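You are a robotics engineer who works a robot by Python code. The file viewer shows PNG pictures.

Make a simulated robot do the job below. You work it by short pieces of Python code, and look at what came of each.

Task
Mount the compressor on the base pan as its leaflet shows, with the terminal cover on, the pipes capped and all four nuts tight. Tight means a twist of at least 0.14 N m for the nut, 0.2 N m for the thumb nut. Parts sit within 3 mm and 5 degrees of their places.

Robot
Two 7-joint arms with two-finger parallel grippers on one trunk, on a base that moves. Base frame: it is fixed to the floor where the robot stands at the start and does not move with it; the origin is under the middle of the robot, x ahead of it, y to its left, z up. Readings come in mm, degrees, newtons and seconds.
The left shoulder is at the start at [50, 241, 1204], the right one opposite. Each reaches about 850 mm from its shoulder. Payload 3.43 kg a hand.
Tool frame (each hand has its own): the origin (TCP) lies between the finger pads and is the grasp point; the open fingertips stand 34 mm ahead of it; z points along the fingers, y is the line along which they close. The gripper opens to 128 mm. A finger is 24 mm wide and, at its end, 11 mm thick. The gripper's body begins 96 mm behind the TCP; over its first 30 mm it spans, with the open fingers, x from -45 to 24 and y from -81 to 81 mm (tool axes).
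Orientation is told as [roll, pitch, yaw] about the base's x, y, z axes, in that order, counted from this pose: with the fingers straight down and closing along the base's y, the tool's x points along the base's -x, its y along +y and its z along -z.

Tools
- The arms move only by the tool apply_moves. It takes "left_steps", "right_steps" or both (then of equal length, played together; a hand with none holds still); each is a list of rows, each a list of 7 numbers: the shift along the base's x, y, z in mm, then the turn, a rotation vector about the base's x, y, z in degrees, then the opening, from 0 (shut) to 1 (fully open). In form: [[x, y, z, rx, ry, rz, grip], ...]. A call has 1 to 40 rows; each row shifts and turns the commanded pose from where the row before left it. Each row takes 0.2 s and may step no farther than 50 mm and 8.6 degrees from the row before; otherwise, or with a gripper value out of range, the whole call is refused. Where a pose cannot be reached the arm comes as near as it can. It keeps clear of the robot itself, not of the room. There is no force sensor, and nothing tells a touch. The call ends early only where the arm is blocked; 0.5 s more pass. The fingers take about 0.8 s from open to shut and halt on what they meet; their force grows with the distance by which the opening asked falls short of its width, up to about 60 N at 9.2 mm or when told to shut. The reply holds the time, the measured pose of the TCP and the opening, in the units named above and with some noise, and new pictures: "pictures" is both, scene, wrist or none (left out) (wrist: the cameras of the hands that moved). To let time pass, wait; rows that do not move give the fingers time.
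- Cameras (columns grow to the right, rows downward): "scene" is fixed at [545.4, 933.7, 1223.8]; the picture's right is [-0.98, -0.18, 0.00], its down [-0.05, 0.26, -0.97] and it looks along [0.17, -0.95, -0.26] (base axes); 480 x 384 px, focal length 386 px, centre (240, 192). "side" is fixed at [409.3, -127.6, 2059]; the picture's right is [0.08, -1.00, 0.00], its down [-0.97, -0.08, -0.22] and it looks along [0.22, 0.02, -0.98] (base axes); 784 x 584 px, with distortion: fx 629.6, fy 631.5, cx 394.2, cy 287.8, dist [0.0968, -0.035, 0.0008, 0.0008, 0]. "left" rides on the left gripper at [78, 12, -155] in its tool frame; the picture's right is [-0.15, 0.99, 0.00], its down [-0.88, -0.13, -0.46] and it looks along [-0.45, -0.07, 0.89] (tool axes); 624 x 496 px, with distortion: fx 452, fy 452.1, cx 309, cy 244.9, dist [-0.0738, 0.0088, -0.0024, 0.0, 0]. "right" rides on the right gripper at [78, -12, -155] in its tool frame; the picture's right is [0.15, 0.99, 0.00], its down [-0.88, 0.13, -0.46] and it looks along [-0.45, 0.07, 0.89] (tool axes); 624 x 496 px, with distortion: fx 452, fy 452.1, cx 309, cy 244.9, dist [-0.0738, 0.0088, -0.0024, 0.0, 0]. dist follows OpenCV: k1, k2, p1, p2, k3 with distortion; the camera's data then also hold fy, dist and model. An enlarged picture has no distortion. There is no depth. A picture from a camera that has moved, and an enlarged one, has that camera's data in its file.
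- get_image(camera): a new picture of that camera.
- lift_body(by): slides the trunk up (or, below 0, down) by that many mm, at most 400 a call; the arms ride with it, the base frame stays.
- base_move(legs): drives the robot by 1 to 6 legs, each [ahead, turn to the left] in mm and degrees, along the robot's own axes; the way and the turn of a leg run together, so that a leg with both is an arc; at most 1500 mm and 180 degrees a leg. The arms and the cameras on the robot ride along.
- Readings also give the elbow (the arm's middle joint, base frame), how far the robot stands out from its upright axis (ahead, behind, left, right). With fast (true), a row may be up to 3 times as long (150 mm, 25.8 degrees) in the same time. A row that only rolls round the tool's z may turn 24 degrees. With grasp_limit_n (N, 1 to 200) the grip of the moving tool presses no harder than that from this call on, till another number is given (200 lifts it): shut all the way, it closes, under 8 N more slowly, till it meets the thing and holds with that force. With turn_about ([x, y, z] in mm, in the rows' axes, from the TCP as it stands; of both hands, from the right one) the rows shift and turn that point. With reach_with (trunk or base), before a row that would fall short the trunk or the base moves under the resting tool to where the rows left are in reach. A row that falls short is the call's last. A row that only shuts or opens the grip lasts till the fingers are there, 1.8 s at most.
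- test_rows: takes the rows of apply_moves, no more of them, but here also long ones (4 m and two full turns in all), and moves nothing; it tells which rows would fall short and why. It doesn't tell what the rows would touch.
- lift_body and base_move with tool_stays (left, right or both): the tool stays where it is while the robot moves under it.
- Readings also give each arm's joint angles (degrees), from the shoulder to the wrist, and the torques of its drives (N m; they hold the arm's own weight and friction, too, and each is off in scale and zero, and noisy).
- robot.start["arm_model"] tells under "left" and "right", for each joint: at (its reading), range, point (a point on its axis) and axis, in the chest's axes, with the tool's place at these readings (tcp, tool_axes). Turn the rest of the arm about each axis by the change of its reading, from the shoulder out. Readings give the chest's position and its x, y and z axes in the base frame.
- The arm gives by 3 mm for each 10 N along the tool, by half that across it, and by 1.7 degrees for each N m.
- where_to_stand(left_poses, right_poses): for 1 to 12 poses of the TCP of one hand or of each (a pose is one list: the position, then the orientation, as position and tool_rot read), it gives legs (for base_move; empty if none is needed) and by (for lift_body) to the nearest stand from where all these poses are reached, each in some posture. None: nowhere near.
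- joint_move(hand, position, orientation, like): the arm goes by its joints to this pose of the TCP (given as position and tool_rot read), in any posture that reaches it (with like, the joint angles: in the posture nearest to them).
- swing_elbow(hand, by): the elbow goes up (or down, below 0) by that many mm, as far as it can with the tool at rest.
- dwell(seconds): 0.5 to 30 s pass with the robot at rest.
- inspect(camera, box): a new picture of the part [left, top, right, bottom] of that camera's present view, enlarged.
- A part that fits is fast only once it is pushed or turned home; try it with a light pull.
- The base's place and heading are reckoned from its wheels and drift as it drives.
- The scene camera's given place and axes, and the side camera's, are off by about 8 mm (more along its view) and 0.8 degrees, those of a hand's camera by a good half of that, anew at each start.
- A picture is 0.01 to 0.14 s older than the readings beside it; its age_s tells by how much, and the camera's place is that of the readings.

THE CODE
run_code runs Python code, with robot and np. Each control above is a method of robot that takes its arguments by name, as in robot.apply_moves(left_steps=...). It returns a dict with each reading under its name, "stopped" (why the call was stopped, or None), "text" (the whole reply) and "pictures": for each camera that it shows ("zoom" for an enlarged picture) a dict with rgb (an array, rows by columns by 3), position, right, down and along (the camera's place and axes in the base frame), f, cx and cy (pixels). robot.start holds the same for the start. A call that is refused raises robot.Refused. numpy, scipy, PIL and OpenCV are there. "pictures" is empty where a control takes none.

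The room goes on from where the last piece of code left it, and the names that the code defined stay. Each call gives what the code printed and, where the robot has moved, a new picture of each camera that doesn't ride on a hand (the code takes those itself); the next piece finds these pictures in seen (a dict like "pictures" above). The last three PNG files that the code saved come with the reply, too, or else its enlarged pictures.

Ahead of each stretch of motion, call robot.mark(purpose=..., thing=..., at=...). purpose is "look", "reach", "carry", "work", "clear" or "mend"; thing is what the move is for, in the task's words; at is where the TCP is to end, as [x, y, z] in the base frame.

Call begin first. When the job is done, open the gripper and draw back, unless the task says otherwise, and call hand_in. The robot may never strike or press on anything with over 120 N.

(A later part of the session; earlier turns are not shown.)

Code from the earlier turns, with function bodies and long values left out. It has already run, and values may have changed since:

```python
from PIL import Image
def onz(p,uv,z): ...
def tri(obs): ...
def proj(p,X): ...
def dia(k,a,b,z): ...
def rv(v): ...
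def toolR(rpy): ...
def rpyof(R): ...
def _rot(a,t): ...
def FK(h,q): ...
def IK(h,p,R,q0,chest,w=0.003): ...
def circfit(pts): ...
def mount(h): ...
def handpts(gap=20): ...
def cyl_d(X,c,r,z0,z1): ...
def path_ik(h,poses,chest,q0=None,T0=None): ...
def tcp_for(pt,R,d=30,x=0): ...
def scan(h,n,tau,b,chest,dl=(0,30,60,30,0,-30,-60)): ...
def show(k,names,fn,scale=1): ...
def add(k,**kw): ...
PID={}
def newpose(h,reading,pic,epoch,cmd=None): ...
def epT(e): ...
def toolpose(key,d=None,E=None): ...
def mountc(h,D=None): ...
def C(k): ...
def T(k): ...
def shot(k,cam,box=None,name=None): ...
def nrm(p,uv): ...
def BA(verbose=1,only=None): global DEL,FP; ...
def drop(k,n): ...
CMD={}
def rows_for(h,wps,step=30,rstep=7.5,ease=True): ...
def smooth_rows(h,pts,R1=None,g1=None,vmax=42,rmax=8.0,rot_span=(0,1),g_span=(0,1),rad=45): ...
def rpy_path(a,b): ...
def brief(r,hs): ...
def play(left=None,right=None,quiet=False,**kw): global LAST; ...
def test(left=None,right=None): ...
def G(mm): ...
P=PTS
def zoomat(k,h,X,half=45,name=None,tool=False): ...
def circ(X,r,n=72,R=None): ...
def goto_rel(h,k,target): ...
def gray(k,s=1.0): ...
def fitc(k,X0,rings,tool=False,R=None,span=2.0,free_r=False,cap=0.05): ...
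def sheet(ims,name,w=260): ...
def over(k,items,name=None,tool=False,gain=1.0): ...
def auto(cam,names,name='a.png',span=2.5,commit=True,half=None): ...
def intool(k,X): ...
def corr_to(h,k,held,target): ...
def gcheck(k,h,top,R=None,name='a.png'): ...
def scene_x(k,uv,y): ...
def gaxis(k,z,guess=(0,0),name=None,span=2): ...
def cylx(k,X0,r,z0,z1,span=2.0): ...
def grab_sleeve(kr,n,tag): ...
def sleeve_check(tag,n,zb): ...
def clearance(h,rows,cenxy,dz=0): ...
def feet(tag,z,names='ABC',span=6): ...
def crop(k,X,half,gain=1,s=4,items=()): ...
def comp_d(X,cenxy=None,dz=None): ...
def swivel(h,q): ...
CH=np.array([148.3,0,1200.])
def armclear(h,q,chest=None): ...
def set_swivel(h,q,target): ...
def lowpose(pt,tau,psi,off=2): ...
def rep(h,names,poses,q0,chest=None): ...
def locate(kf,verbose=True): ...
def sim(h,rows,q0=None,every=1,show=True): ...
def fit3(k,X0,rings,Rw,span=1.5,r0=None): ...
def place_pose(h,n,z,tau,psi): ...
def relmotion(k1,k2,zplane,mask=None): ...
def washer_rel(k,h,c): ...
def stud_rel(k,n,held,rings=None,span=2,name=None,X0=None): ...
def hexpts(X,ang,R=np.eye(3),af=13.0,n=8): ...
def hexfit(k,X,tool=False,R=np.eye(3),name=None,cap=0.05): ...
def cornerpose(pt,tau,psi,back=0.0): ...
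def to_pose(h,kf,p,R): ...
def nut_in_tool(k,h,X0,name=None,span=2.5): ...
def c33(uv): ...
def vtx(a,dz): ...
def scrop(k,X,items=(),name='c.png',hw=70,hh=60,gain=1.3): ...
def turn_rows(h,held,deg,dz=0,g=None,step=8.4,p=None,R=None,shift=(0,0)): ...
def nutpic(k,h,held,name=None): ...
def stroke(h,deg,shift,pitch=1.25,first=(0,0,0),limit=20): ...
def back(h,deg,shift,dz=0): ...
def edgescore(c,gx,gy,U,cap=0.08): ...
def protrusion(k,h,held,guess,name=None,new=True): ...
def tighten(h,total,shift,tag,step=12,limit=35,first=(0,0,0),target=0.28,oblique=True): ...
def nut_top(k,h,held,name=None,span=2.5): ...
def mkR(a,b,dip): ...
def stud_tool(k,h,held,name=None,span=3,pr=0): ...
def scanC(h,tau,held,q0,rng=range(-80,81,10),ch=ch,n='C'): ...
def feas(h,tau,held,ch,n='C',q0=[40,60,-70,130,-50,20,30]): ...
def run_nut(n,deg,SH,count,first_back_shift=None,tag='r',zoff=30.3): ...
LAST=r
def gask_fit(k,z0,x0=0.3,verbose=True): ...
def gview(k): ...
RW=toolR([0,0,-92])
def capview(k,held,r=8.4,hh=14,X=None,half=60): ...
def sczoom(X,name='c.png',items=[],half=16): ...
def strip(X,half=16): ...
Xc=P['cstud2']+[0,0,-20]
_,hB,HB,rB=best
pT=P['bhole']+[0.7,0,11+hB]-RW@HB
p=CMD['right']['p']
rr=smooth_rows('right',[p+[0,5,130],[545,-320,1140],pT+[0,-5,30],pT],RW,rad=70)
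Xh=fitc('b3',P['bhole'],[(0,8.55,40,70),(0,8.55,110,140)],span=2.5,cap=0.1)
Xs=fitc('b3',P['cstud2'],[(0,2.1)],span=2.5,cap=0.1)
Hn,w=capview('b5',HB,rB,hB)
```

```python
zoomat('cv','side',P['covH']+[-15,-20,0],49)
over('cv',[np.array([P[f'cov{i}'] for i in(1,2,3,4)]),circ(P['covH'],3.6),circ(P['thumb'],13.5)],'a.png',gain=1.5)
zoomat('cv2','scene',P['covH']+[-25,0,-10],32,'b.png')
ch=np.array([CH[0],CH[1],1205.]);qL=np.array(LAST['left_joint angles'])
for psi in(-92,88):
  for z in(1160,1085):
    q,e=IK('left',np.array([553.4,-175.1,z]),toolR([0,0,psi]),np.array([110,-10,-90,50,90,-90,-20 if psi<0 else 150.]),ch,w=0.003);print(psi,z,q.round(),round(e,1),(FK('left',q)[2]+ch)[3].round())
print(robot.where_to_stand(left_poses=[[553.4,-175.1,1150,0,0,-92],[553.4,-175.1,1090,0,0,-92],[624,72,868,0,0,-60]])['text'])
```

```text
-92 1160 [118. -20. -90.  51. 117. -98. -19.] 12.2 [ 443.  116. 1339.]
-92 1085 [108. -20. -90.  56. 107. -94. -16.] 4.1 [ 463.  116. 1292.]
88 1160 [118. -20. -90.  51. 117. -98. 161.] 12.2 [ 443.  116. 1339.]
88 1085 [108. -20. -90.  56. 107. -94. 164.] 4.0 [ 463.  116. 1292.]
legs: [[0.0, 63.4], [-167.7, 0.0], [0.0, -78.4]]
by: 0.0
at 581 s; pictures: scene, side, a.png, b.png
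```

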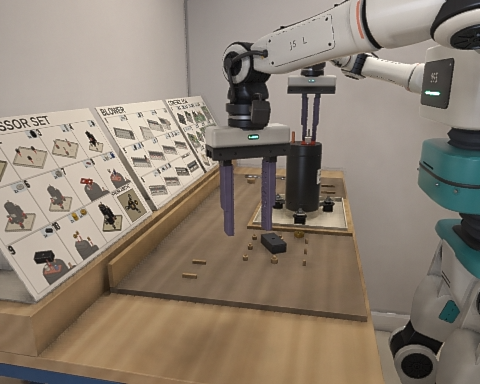

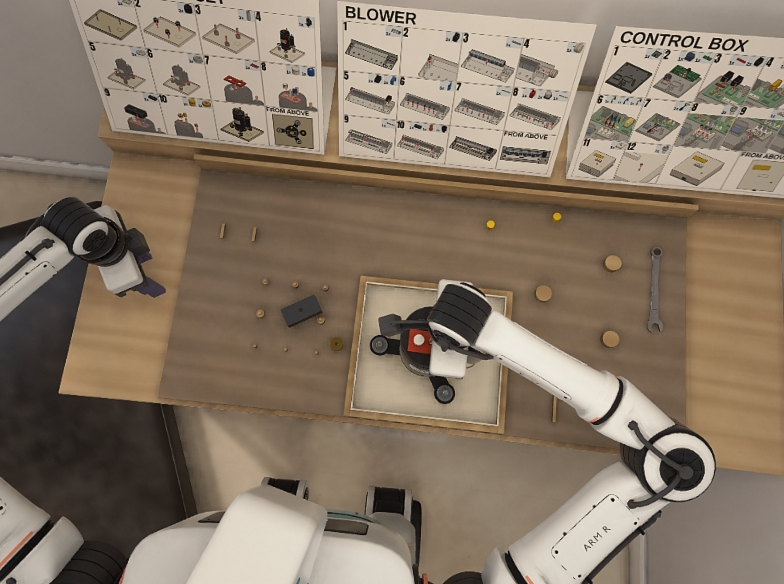

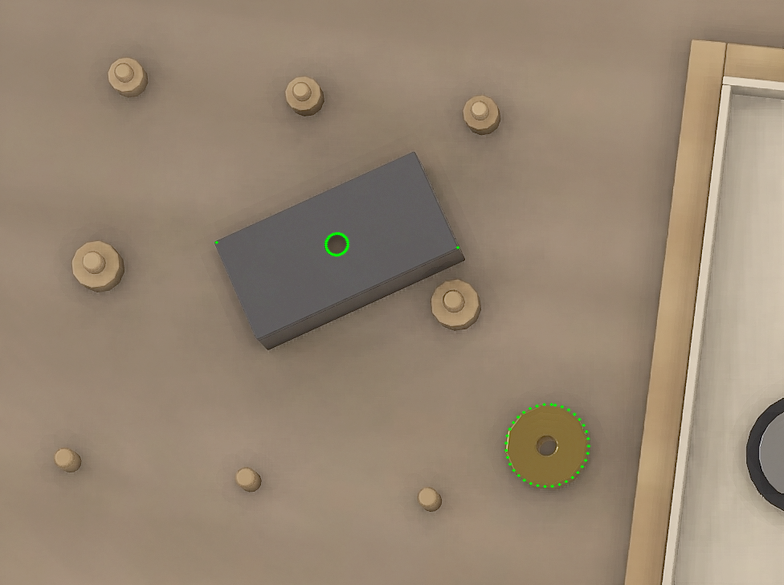

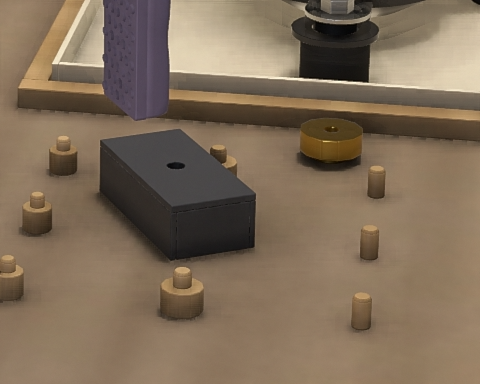

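```python
c=C('cv');cs=np.array([onz(c,uv,853.5) for uv in[(216.5,242),(415,152.5),(458,247.5),(259.5,337.5)]]);print(cs,cs.mean(0),[np.linalg.norm(cs[i]-cs[i-1]).round(1) for i in range(4)])
ang=np.degrees(np.arctan2(*((cs[1]+cs[2]-cs[0]-cs[3]))[1::-1]));print(ang)
RV=toolR([0,0,ang]);pV=np.array([*P['covH'][:2],831+10+34.])
p=CMD['right']['p'];g0=CMD['right']['g'];CMD['right']['g']=G(24)
rr=smooth_rows('right',[p+[0,0,72],[585,-40,1150],[622,68,1030],pV+[0,0,36]],RV,g1=G(52),rot_span=(0.15,0.85),g_span=(0.35,0.8),rad=60);CMD['right']['g']=g0
r2=rr+[[0,0,-18,0,0,0,G(48)]]*2
q,o=sim('right',r2);test(right=r2)
print((FK('right',q)[2]+ch)[[3,5]])
```

```text
[[621.63 111.67 853.5 ]
 [656.78  49.94 853.5 ]
 [626.17  32.42 853.5 ]
 [591.22  93.88 853.5 ]] [623.95  71.98 853.5 ] [np.float64(35.2), np.float64(71.0), np.float64(35.3), np.float64(70.7)]
-60.35800450140051
ik err max 0.0 
 arm [208 234 243 237 227 214 192 166 142 120 100  84  70  60  51  43] 
 hand [  9  15  31  46  74  84  99 118 138 154 147 142 143 144 144 144] 
 end q [  85.   -5. -101.   62.  -90.   78.  -51.] swivel 6
right_steps every row is in reach
[[ 497.25 -193.33 1172.47]
 [ 624.14   72.35 1111.4 ]]
at 581 s; pictures: scene, side
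```

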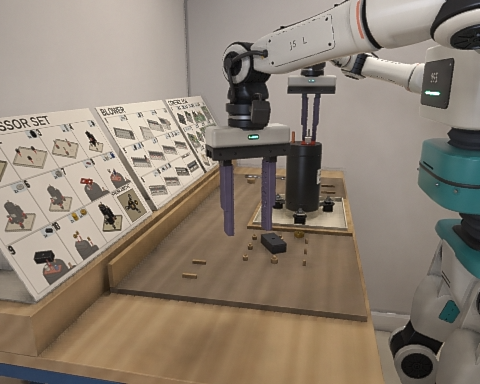

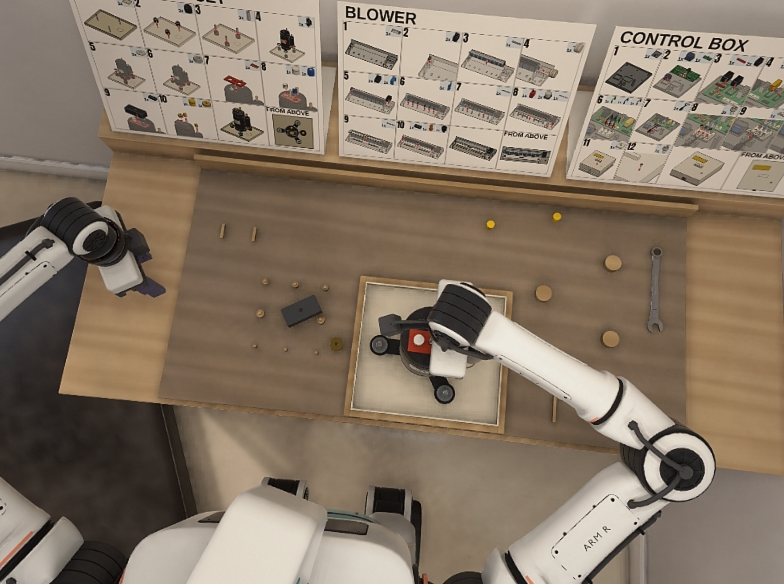

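```python
robot.mark(purpose='clear',thing='blue cap',at=[float(x) for x in p+[0,0,60]])
play(right=[[0,0,0.8,0,0,0,G(24)]],quiet=True)
zoomat('b6','right',HB+[10,0,10],75,tool=True,name='b.png')
p=CMD['right']['p']
rr=smooth_rows('right',[p+[0,0,76],[585,-40,1150],[622,68,1030],pV+[0,0,36]],RV,g1=G(50),rot_span=(0.15,0.85),g_span=(0.35,0.8),rad=50)
robot.mark(purpose='reach',thing='terminal cover',at=[float(x) for x in pV])
r=play(right=rr)
zoomat('v0','right',P['covH'],95)
X=fitc('v0',P['covH'],[(0,3.6)],span=3,cap=0.05,free_r=True);print(X,toolpose(PID['v0'])[0])
over('v0',[circ(X[0],3.6+X[1]),cs+(X[0]-cs.mean(0))],'a.png',gain=1.8);
zoomat('ts','side',P['cstud2']+[0,-25,-25],49,'c.png');
```

```text
right t 585.0 pos [622.6, 71.8, 911.0] cmd [624.2  72.3 911. ] rot [-0.1, 0.1, -60.3] gap 50.1 
   q [89.9, -4.7, -102.0, 64.7, -84.9, 79.0, -50.7] tq [15.43, -0.09, 5.81, -0.5, -0.01, -0.09, 0.05] elb [495.8, -193.9, 1204.0] chest z 1206.6
(array([623.38,  73.06, 853.6 ]), np.float64(-0.43125), np.float64(0.9999999997087158)) [623.53  71.86 910.64]
at 585 s; pictures: scene, side, b.png, a.png, c.png
```

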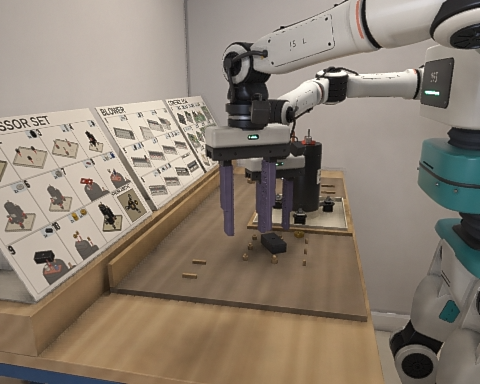

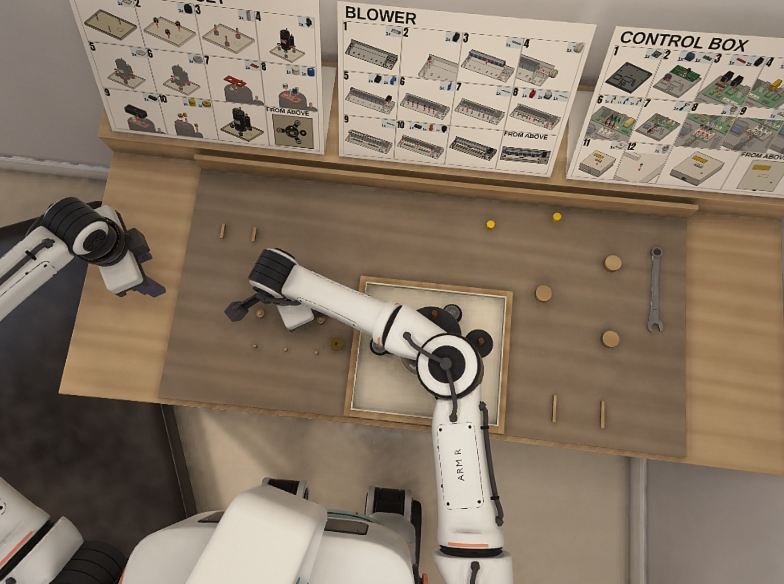

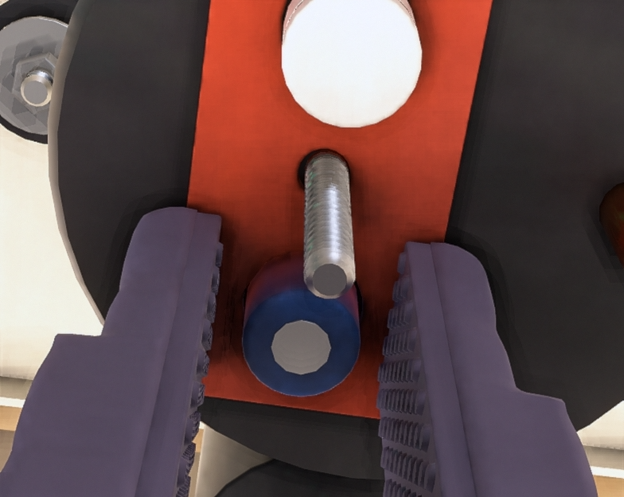

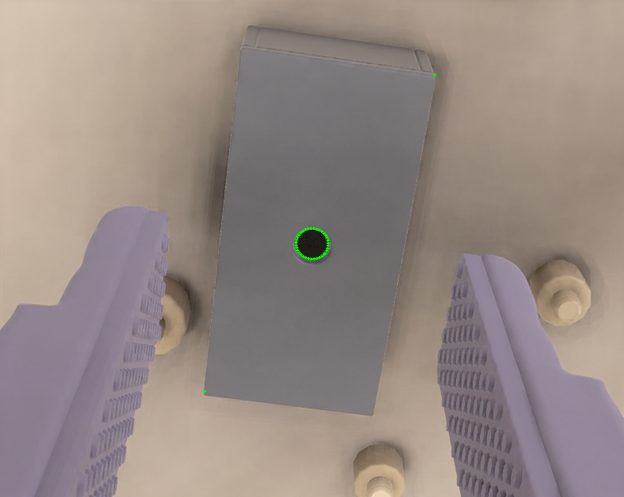

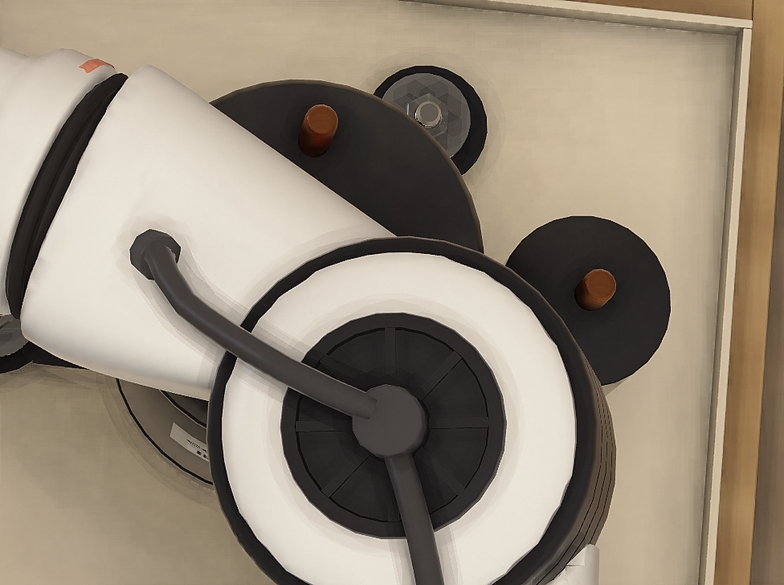

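```python
pa,Ra=toolpose(PID['v0']);Xc0=X[0]-0.45*Ra[:,0]
tg=CMD['right']['p']+np.r_[(Xc0-pa)[:2],0];tg[2]=875
r=play(right=rows_for('right',[(tg+[0,0,12],None,G(48),14),(tg,None,G(45),6)]))
r=play(right=[[0]*7],grasp_limit_n=15)
zoomat('v1','right',P['covH'],105);p_,R_=toolpose(PID['v1']);zt=(p_[2]*2+r['right_position'][2])/3-853.3
def rectpts(c,ang,L,W,n=30):
    e=np.array([np.cos(np.radians(ang)),np.sin(np.radians(ang)),0]);f=np.array([-e[1],e[0],0]);t=np.linspace(-.95,.95,n)[:,None]
    return np.array([c+e*L/2+f*W/2*t,c-e*L/2+f*W/2*t,c+f*W/2+e*L/2*t,c-f*W/2+e*L/2*t])
def rectfit(k,c0,ang0,L,W,tool=True,sides=(0,1,2,3),span=2):
    cc=T(k) if tool else C(k);g=gray(k,1.0);gy,gx=np.gradient(g,axis=(0,1));b=np.array([0,0,0.])
    for sp in(span,span/4,span/16):
        gs=np.linspace(-sp,sp,9)
        m=max((edgescore(cc,gx,gy,rectpts(np.array(c0)+[b[0]+x,b[1]+y,0],ang0+b[2]+a,L,W)[list(sides)]),x,y,a) for x in gs for y in gs for a in gs[::2])
        b=b+m[1:]
    return np.array(c0)+[b[0],b[1],0],ang0+b[2]
HV,aV=rectfit('v1',[0,0,zt],0,71,35.3);print(HV,aV)
over('v1',[rectpts(HV,aV,71,35.3).reshape(-1,3),circ(HV,3.6)],'a.png',tool=True,gain=1.8);
```

```text
right t 586.4 pos [622.9, 73.1, 875.3] cmd [624.2  73.1 875. ] rot [0.4, 0.0, -60.3] gap 45.5 
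   q [86.4, -5.5, -104.1, 63.2, -87.2, 75.8, -50.8] tq [15.99, -0.42, 5.61, -0.43, 0.02, -0.01, 0.03] elb [498.3, -194.2, 1181.6] chest z 1206.6
right t 587.6 pos [623.1, 73.1, 875.4] cmd [624.2  73.1 875. ] rot [0.4, 0.0, -60.3] gap 35.5 
   q [86.4, -5.5, -104.1, 63.2, -87.3, 75.8, -50.8] tq [15.18, -0.82, 5.71, -0.87, 0.0, -0.01, 0.01] elb [500.0, -193.3, 1182.4] chest z 1206.6
[-0.53 -0.16 22.08] -0.125
at 588 s; pictures: scene, side, a.png
```

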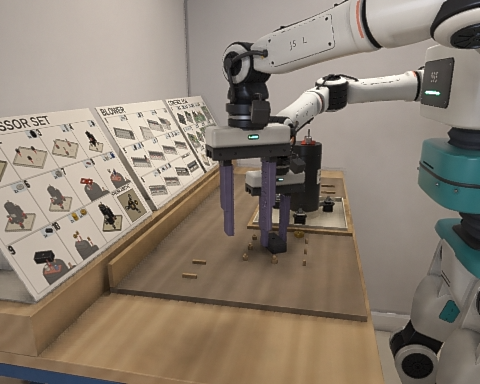

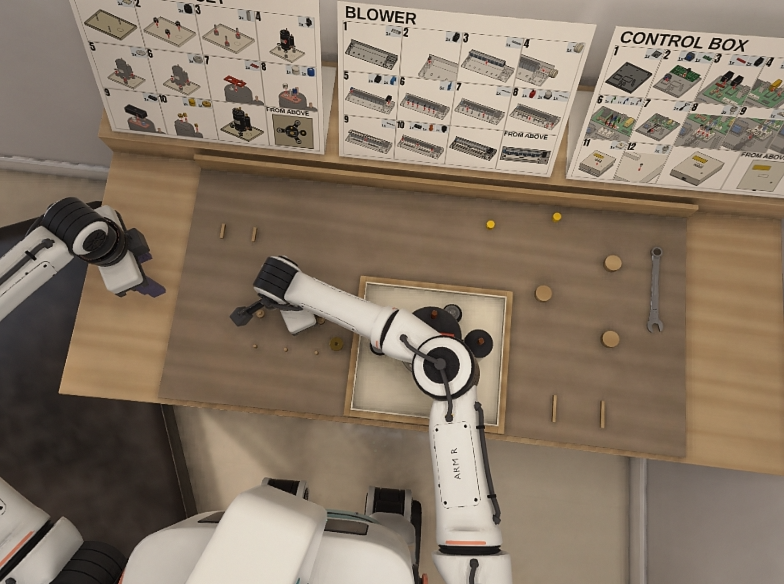

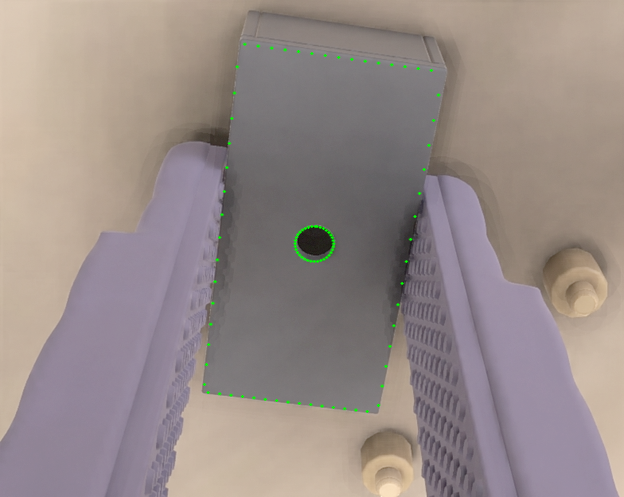

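```python
HV=np.array([-0.4,-0.1,22.1]);RT=toolR([0,0,-91.9])
pT=np.array([553.9,-175.1,1087.3+6+22.3])-RT@HV;p=CMD['right']['p']
rr=smooth_rows('right',[p+[0,0,140],[590,-30,1160],pT+[0,15,22],pT],RT,rot_span=(0.15,0.85),rad=70)
q,o=sim('right',rr);test(right=rr)
robot.mark(purpose='carry',thing='terminal cover',at=[float(x) for x in pT+[0,0,-42.6]])
r=play(right=rr)
zoomat('v2','right',HV+[8,0,20],125,tool=True)
Hn,an=rectfit('v2',HV,0,71.2,35.3,span=1);print(Hn,an)
p_,R_=toolpose(PID['v2']);w=p_+R_@HV;print('held',w)
zoomat('v3','right',P['pipe12'],42)
Xp=fitc('v3',np.array([596.4,-176.9,1079.1]),[(0,3.7)],span=2,cap=0.1);print('pipe1',Xp,'pipe1-held',Xp-w,'earlier pipe1-stud',np.array([596.38-553.36,-177.45+175.73]))
gk=np.array([553.1,-175.0,1050.7])
over('v2',[rectpts(gk,87.8,71.5,35.5).reshape(-1,3),circ(Xp,3.7)],'a.png',gain=1.5)
sczoom(P['cstud2']+[0,0,-3],half=18)
```

```text
ik err max 0.0 
 arm [ 61  74  90 108 130 153 177 201 223 237 244 248 248 238] 
 hand [145 145 147 150 156 149 130 113  98  86  67  44  31  16] 
 end q [114.  42. -89. 105. -68. 101. -23.] swivel 4
right_steps every row is in reach
right t 590.9 pos [552.5, -174.9, 1138.4] cmd [ 554.  -174.7 1137.7] rot [0.0, 0.0, -91.7] gap 35.5 
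   q [113.6, 41.7, -88.3, 104.9, -68.2, 102.0, -22.5] tq [12.33, -1.88, 5.66, -2.43, 0.12, 0.11, -0.01] elb [413.4, -433.3, 1308.5] chest z 1206.1
[-1.04  0.01 22.1 ] 0.0
held [ 552.68 -174.89 1115.73]
pipe1 [ 596.17 -176.07 1079.1 ] pipe1-held [ 43.48  -1.18 -36.63] earlier pipe1-stud [43.02 -1.72]
at 591 s; pictures: scene, side, a.png, c.png
```

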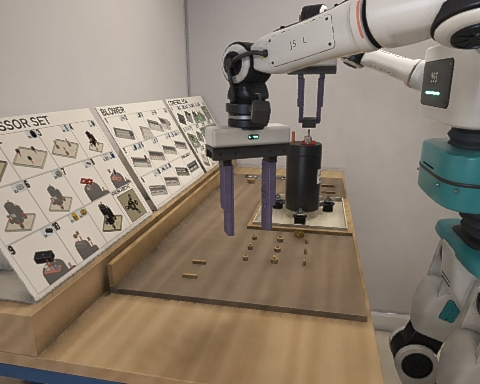

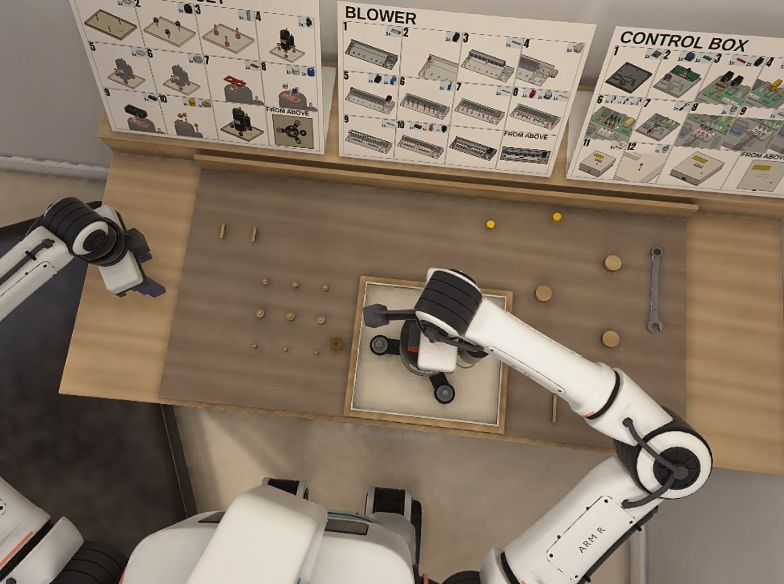

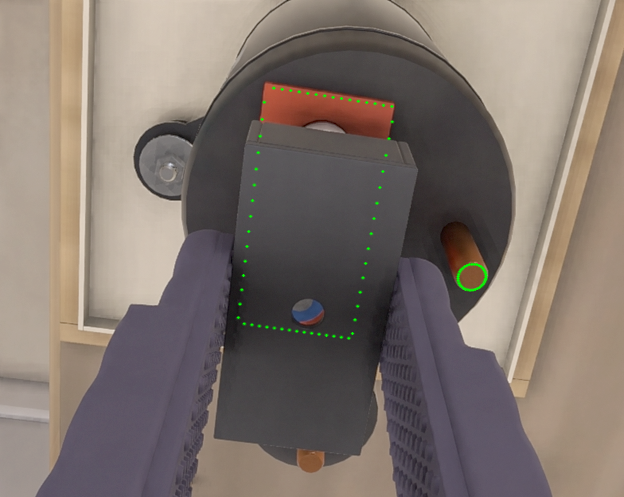

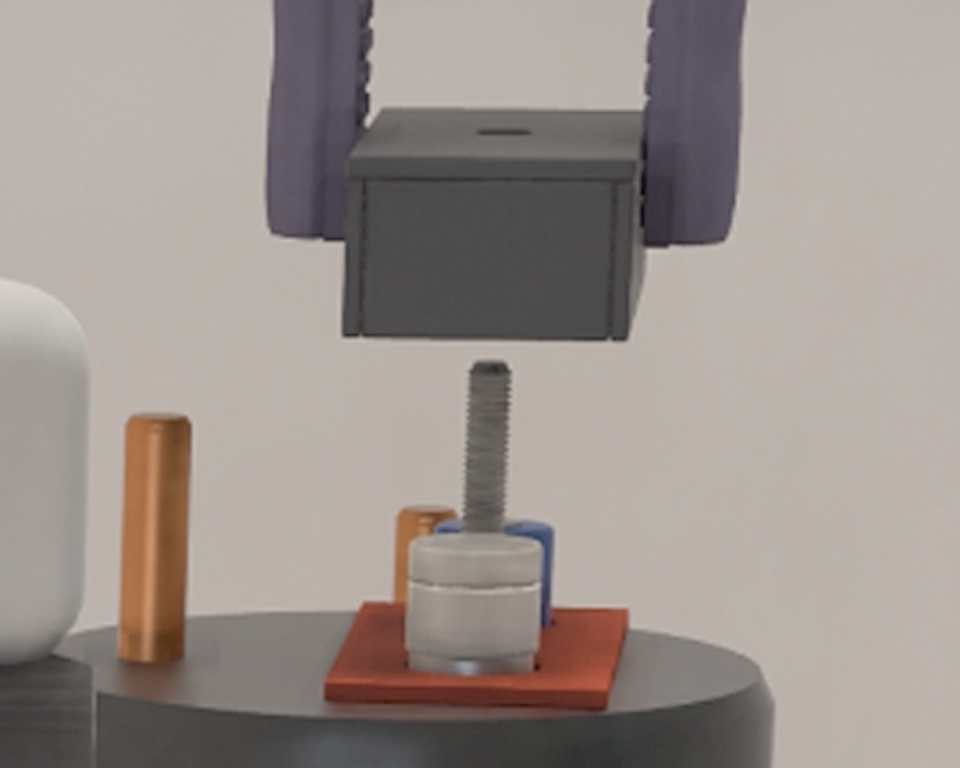

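```python
r=play(right=[[0.6,0.5,-8,0,0,0,0],[0,0,-10,0,0,0,0],[0,0,-6,0,0,0,0]])
def coverview(k):
    zoomat(k,'right',HV+[0,0,0],42,tool=True)
    p_,R_=toolpose(PID[k]);w=p_+R_@HV;print('held',w)
    zoomat(k+'p','right',P['pipe12'],42)
    Xp=fitc(k+'p',np.array([596.4,-176.9,1079.1]),[(0,3.7)],span=2,cap=0.1);S=Xp-[43.02,-1.72,0];S[2]=1087.3;print('stud-held',S-w)
    over(k,[circ(w,3.6),circ(w-[0,0,2.5],3.6),circ(S,2.1)],'a.png',gain=2.2)
    sczoom(P['cstud2']+[0,0,-12],half=18)
coverview('v4')
```

```text
right t 591.9 pos [553.7, -175.8, 1114.1] cmd [ 554.6 -174.2 1113.7] rot [-0.1, -0.1, -91.7] gap 35.5 
   q [111.2, 42.5, -89.4, 106.9, -70.6, 99.7, -22.1] tq [11.86, -0.91, 6.19, -1.9, -0.02, -0.09, -0.01] elb [417.4, -434.2, 1294.4] chest z 1206.1
held [ 553.63 -175.87 1091.68]
stud-held [-0.4   0.57 -4.38]
at 592 s; pictures: scene, side, a.png, c.png
```

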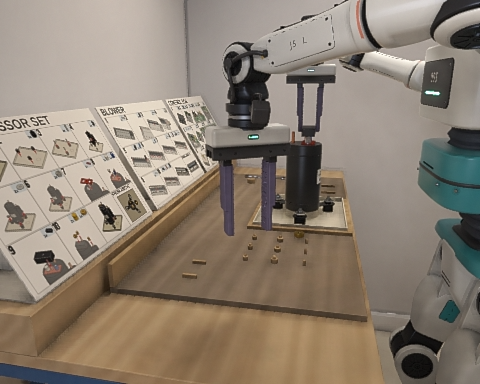

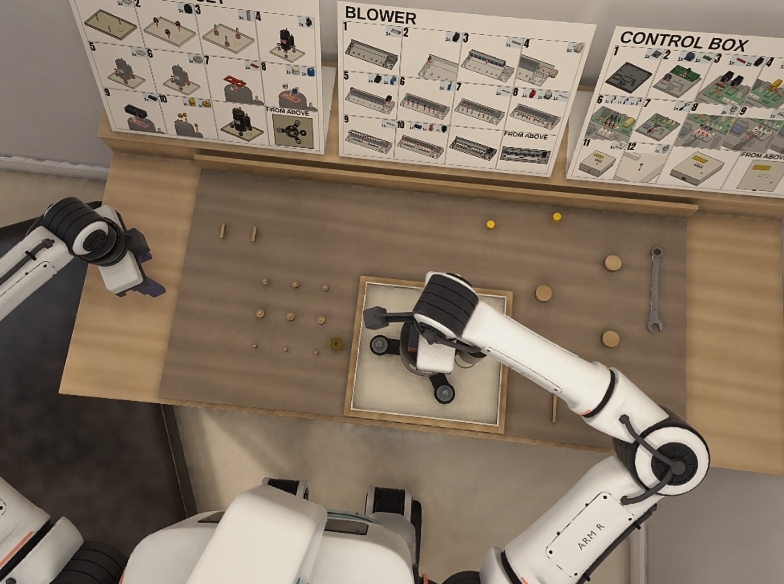

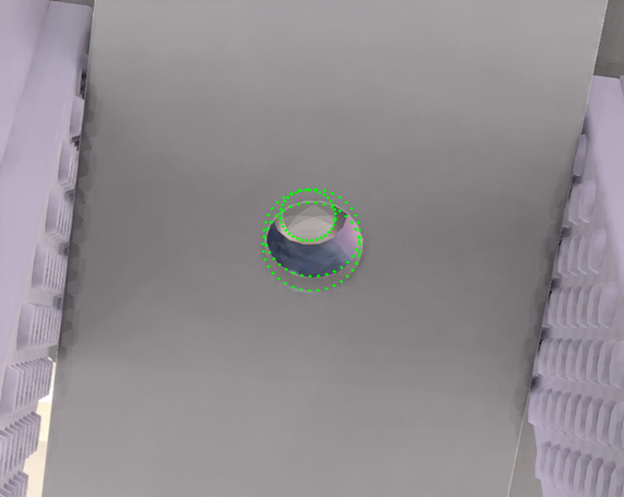

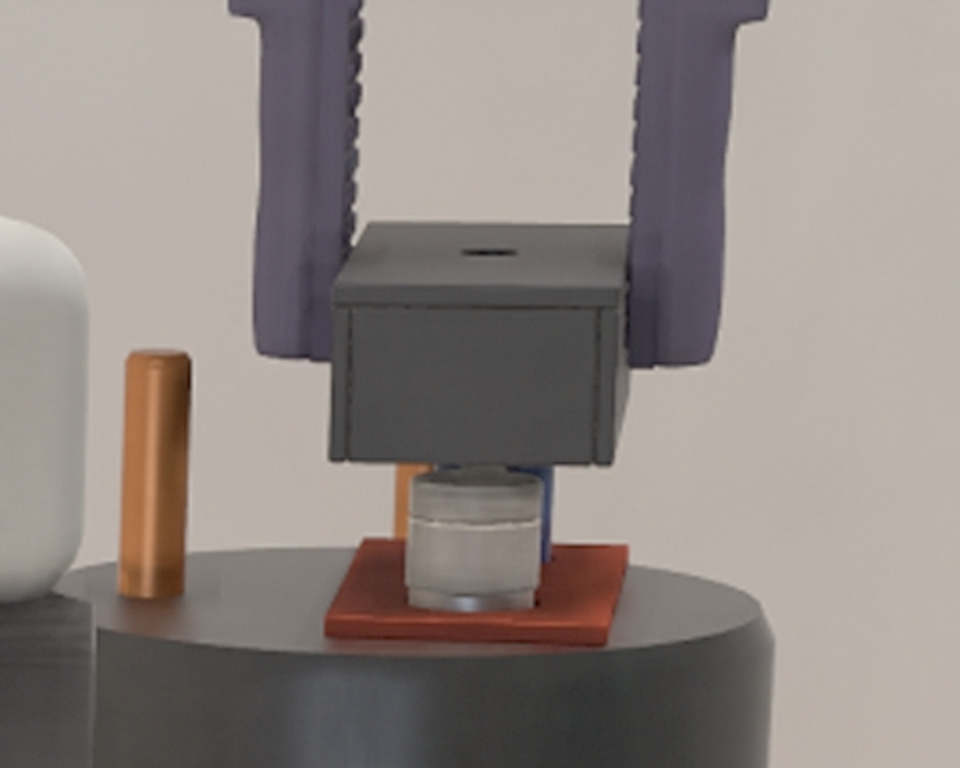

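```python
r=play(right=[[-0.3,0.4,-1.5,0,0,0,0],[0,0,-2.5,0,0,0,0],[0,0,-3,0,0,0,0]])
if r['right_joint torques'][0]>10.6:
    r=play(right=[[0,0,-5,0,0,0,0],[0,0,-4.7,0,0,0,0]])
zoomat('v5','right',HV+[8,0,5],110,tool=True);over('v5',[],'a.png',gain=1.6)
sczoom(P['cstud2']+[0,0,-18],half=16)
```

```text
right t 592.7 pos [552.6, -174.4, 1107.2] cmd [ 554.3 -173.8 1106.7] rot [-0.1, -0.1, -91.7] gap 35.5 
   q [110.5, 42.6, -89.7, 107.6, -71.2, 99.0, -21.8] tq [11.85, -1.13, 5.96, -1.88, 0.02, -0.13, 0.0] elb [419.9, -434.9, 1287.3] chest z 1206.1
right t 593.4 pos [551.6, -175.2, 1098.4] cmd [ 554.3 -173.8 1097. ] rot [0.0, -0.1, -91.8] gap 35.5 
   q [110.6, 42.8, -91.4, 108.4, -71.7, 97.3, -21.7] tq [11.98, -1.56, 6.14, -1.74, 0.17, -0.35, 0.04] elb [415.9, -438.1, 1290.5] chest z 1206.8
at 593 s; pictures: scene, side, a.png, c.png
```

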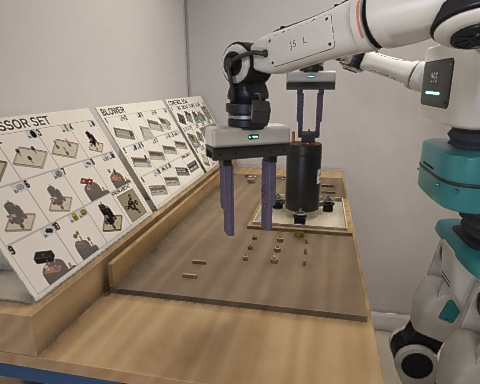

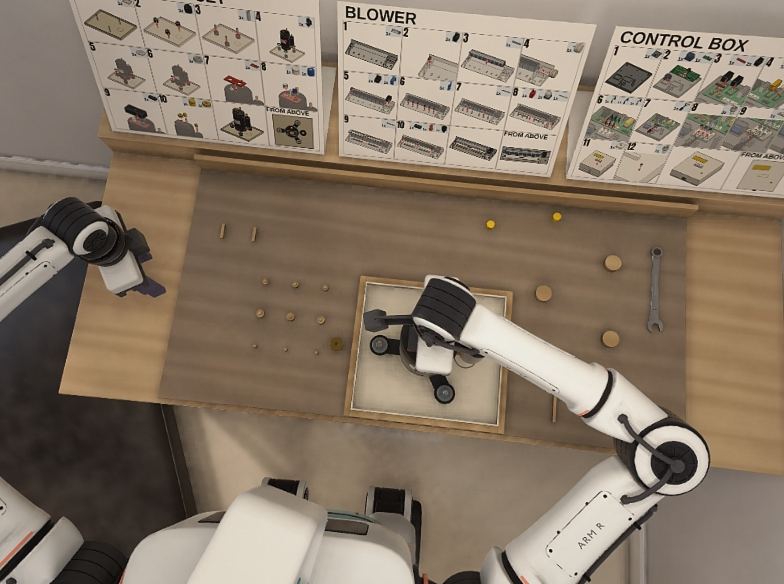

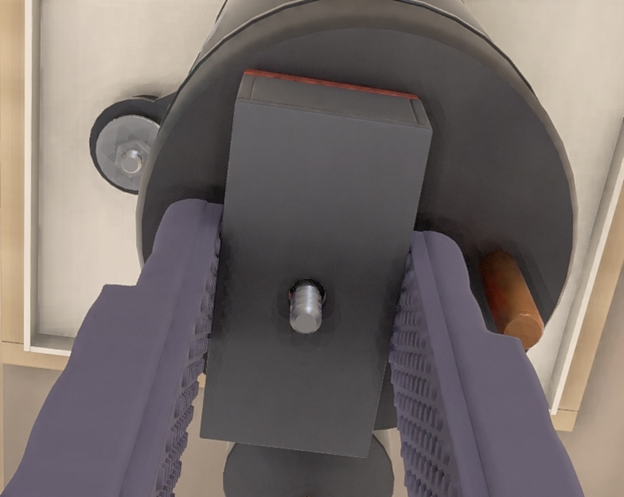

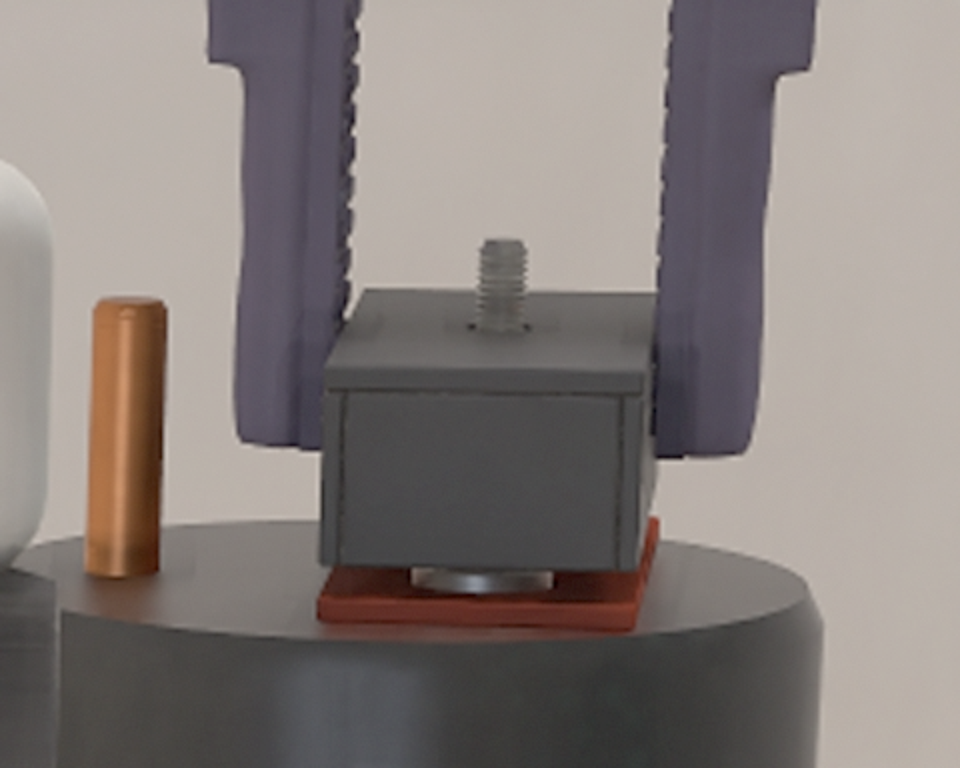

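```python
r=play(right=[[0,0,-2.6,0,0,0,0],[0,0,-2.2,0,0,0,0]])
sczoom(P['cstud2']+[0,0,-18],half=16)
zoomat('th','scene',P['thumb'],12);im=over('th',[circ(P['thumb'],13.5),circ(np.array([*P['thumb'][:2],831.]),13.5)],gain=1.4);Image.fromarray(im).resize((960,768),Image.BICUBIC).save('a.png')
zoomat('th2','side',P['thumb'],20,'b.png');
```

```text
right t 594.1 pos [553.0, -174.4, 1093.9] cmd [ 554.3 -173.8 1092.2] rot [0.1, -0.1, -91.8] gap 35.5 
   q [110.2, 43.0, -91.6, 108.7, -72.2, 96.9, -21.6] tq [10.02, -2.22, 5.42, -1.13, 0.27, -0.69, 0.03] elb [414.6, -437.3, 1287.7] chest z 1206.9
at 594 s; pictures: scene, side, c.png, a.png, b.png
```

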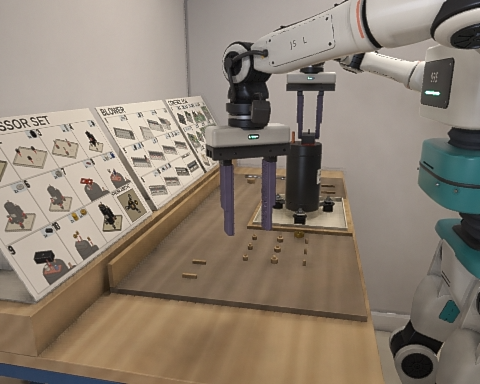

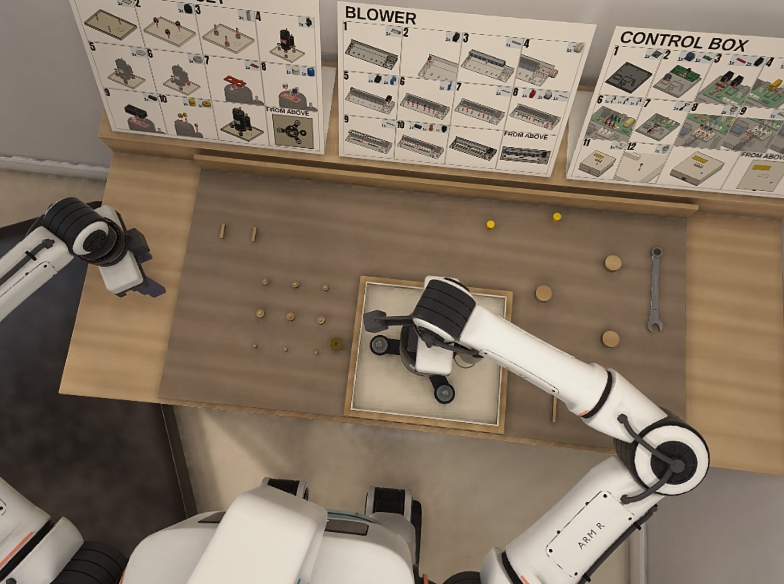

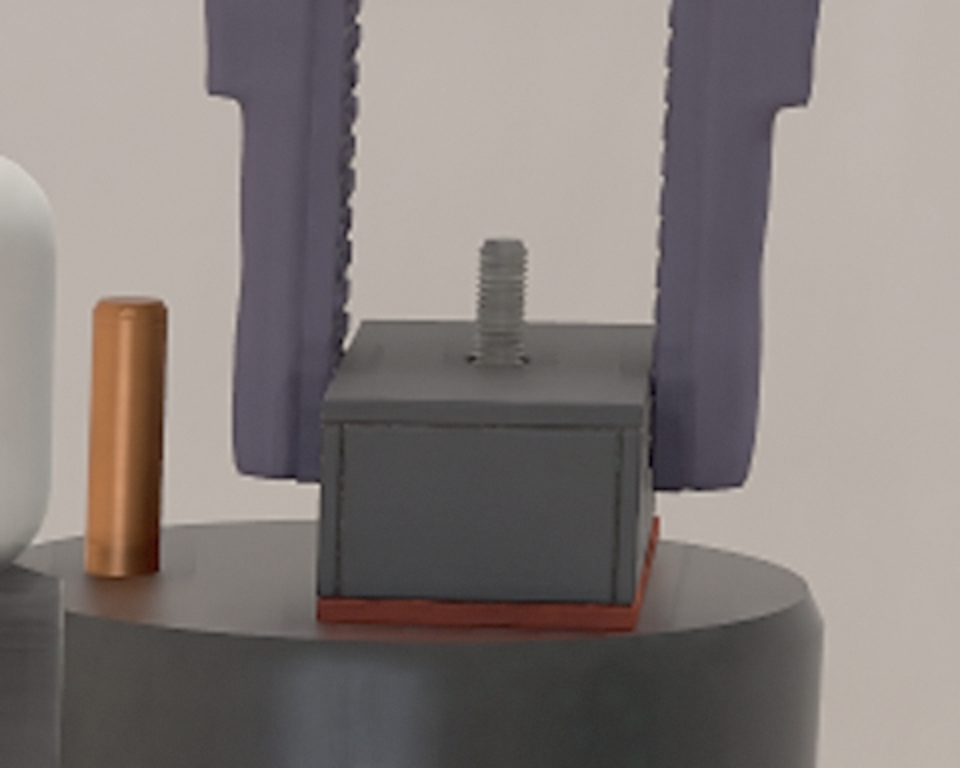

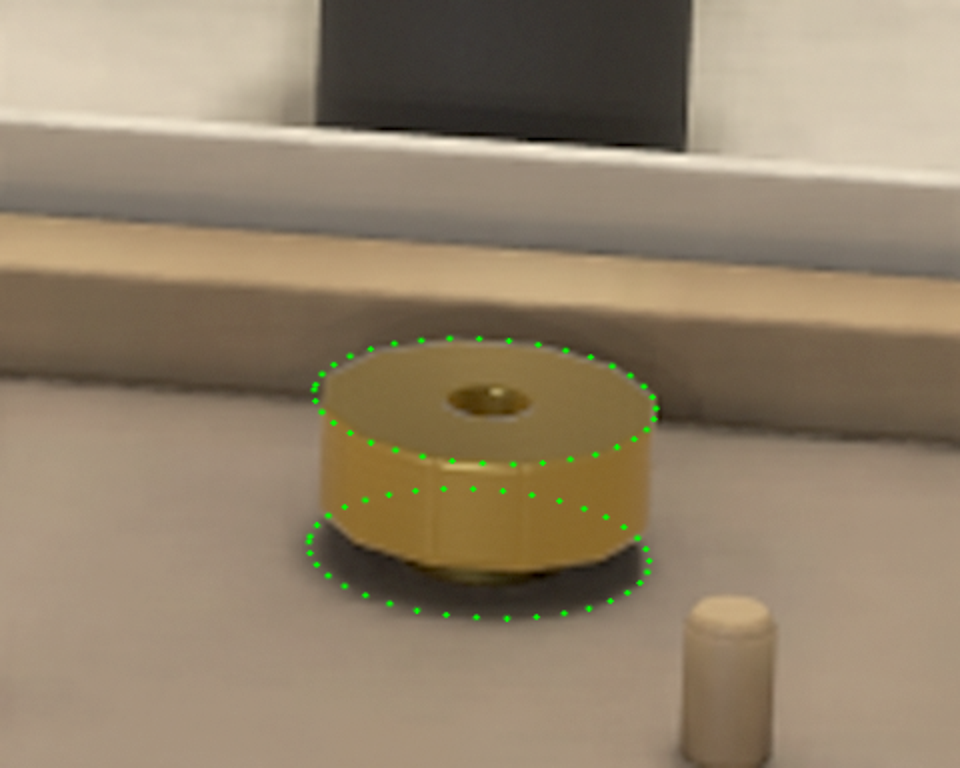

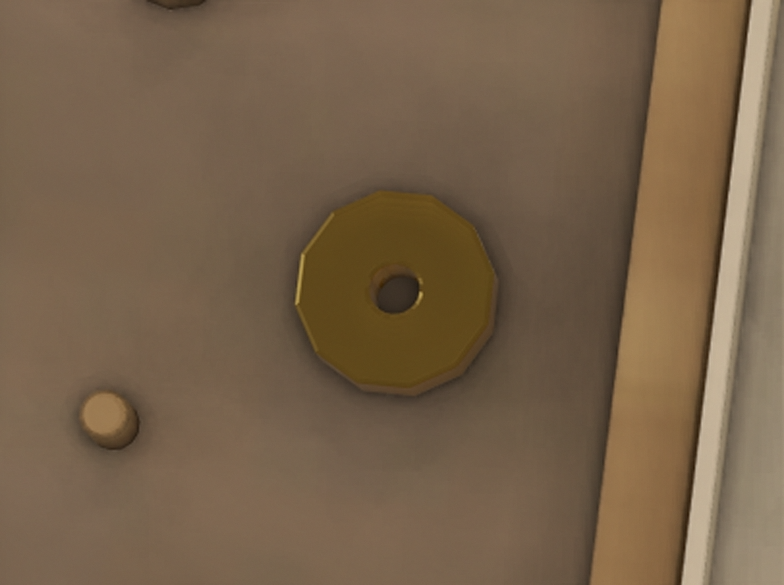

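```python
c=C('th2');V=np.array([onz(c,uv,844) for uv in[(383,191),(432,196),(476,229),(357,384),(316,349),(297,303),(303,254),(334,212)]])
d=V-P['thumb'];A=np.degrees(np.arctan2(d[:,1],d[:,0]));print(np.linalg.norm(d[:,:2],axis=1),A%30)
av=np.degrees(np.angle(np.mean(np.exp(1j*np.radians(A*12)))))/12;fn=(av+15+15)%30-15;print('flat normal',fn)
RN=toolR([0,0,-90+fn]);pN=np.array([*P['thumb'][:2],868.8])
robot.mark(purpose='clear',thing='terminal cover',at=[float(x) for x in CMD['right']['p']+[0,0,50]])
play(right=[[-0.5,0,0.8,0,0,0,G(42)]],quiet=True)
p=CMD['right']['p']
rr=smooth_rows('right',[p+[0,0,62],[562,-30,1130],[565,-2,1010],pN+[0,0,32]],RN,g1=G(40),rad=50)
q,o=sim('right',rr+[[0,0,-32,0,0,0,G(38)]]);test(right=rr)
if o[:,1].min()>20:
    robot.mark(purpose='reach',thing='thumb nut',at=[float(x) for x in pN])
    r=play(right=rr)
    zoomat('t0','right',P['thumb'],50,'a.png')
    sczoom(P['cstud2']+[0,0,-18],half=16)
```

```text
[13.23 13.27 13.32 13.86 13.34 13.32 13.3  13.28] [12.94 13.9  11.19 14.02 12.89 13.52 14.58 14.14]
flat normal -1.5969331164872074
ik err max 0.0 
 arm [216 239 240 231 221 199 171 143 116  91  71  55  33] 
 hand [  7  25  42  62  76  89  98 103  84  76  76  76  76] 
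 end q [  89.   11. -108.   91.  -91.   72.   -7.] swivel 12
right_steps every row is in reach
right t 597.9 pos [562.2, -3.0, 900.4] cmd [564.9  -2.2 900.8] rot [0.3, -0.1, -91.3] gap 39.9 
   q [92.2, 11.8, -105.1, 93.5, -89.0, 75.3, -7.3] tq [14.82, 0.4, 6.59, -0.17, -0.05, -0.04, 0.03] elb [497.9, -287.1, 1213.3] chest z 1206.8
at 598 s; pictures: scene, side, a.png, c.png
```

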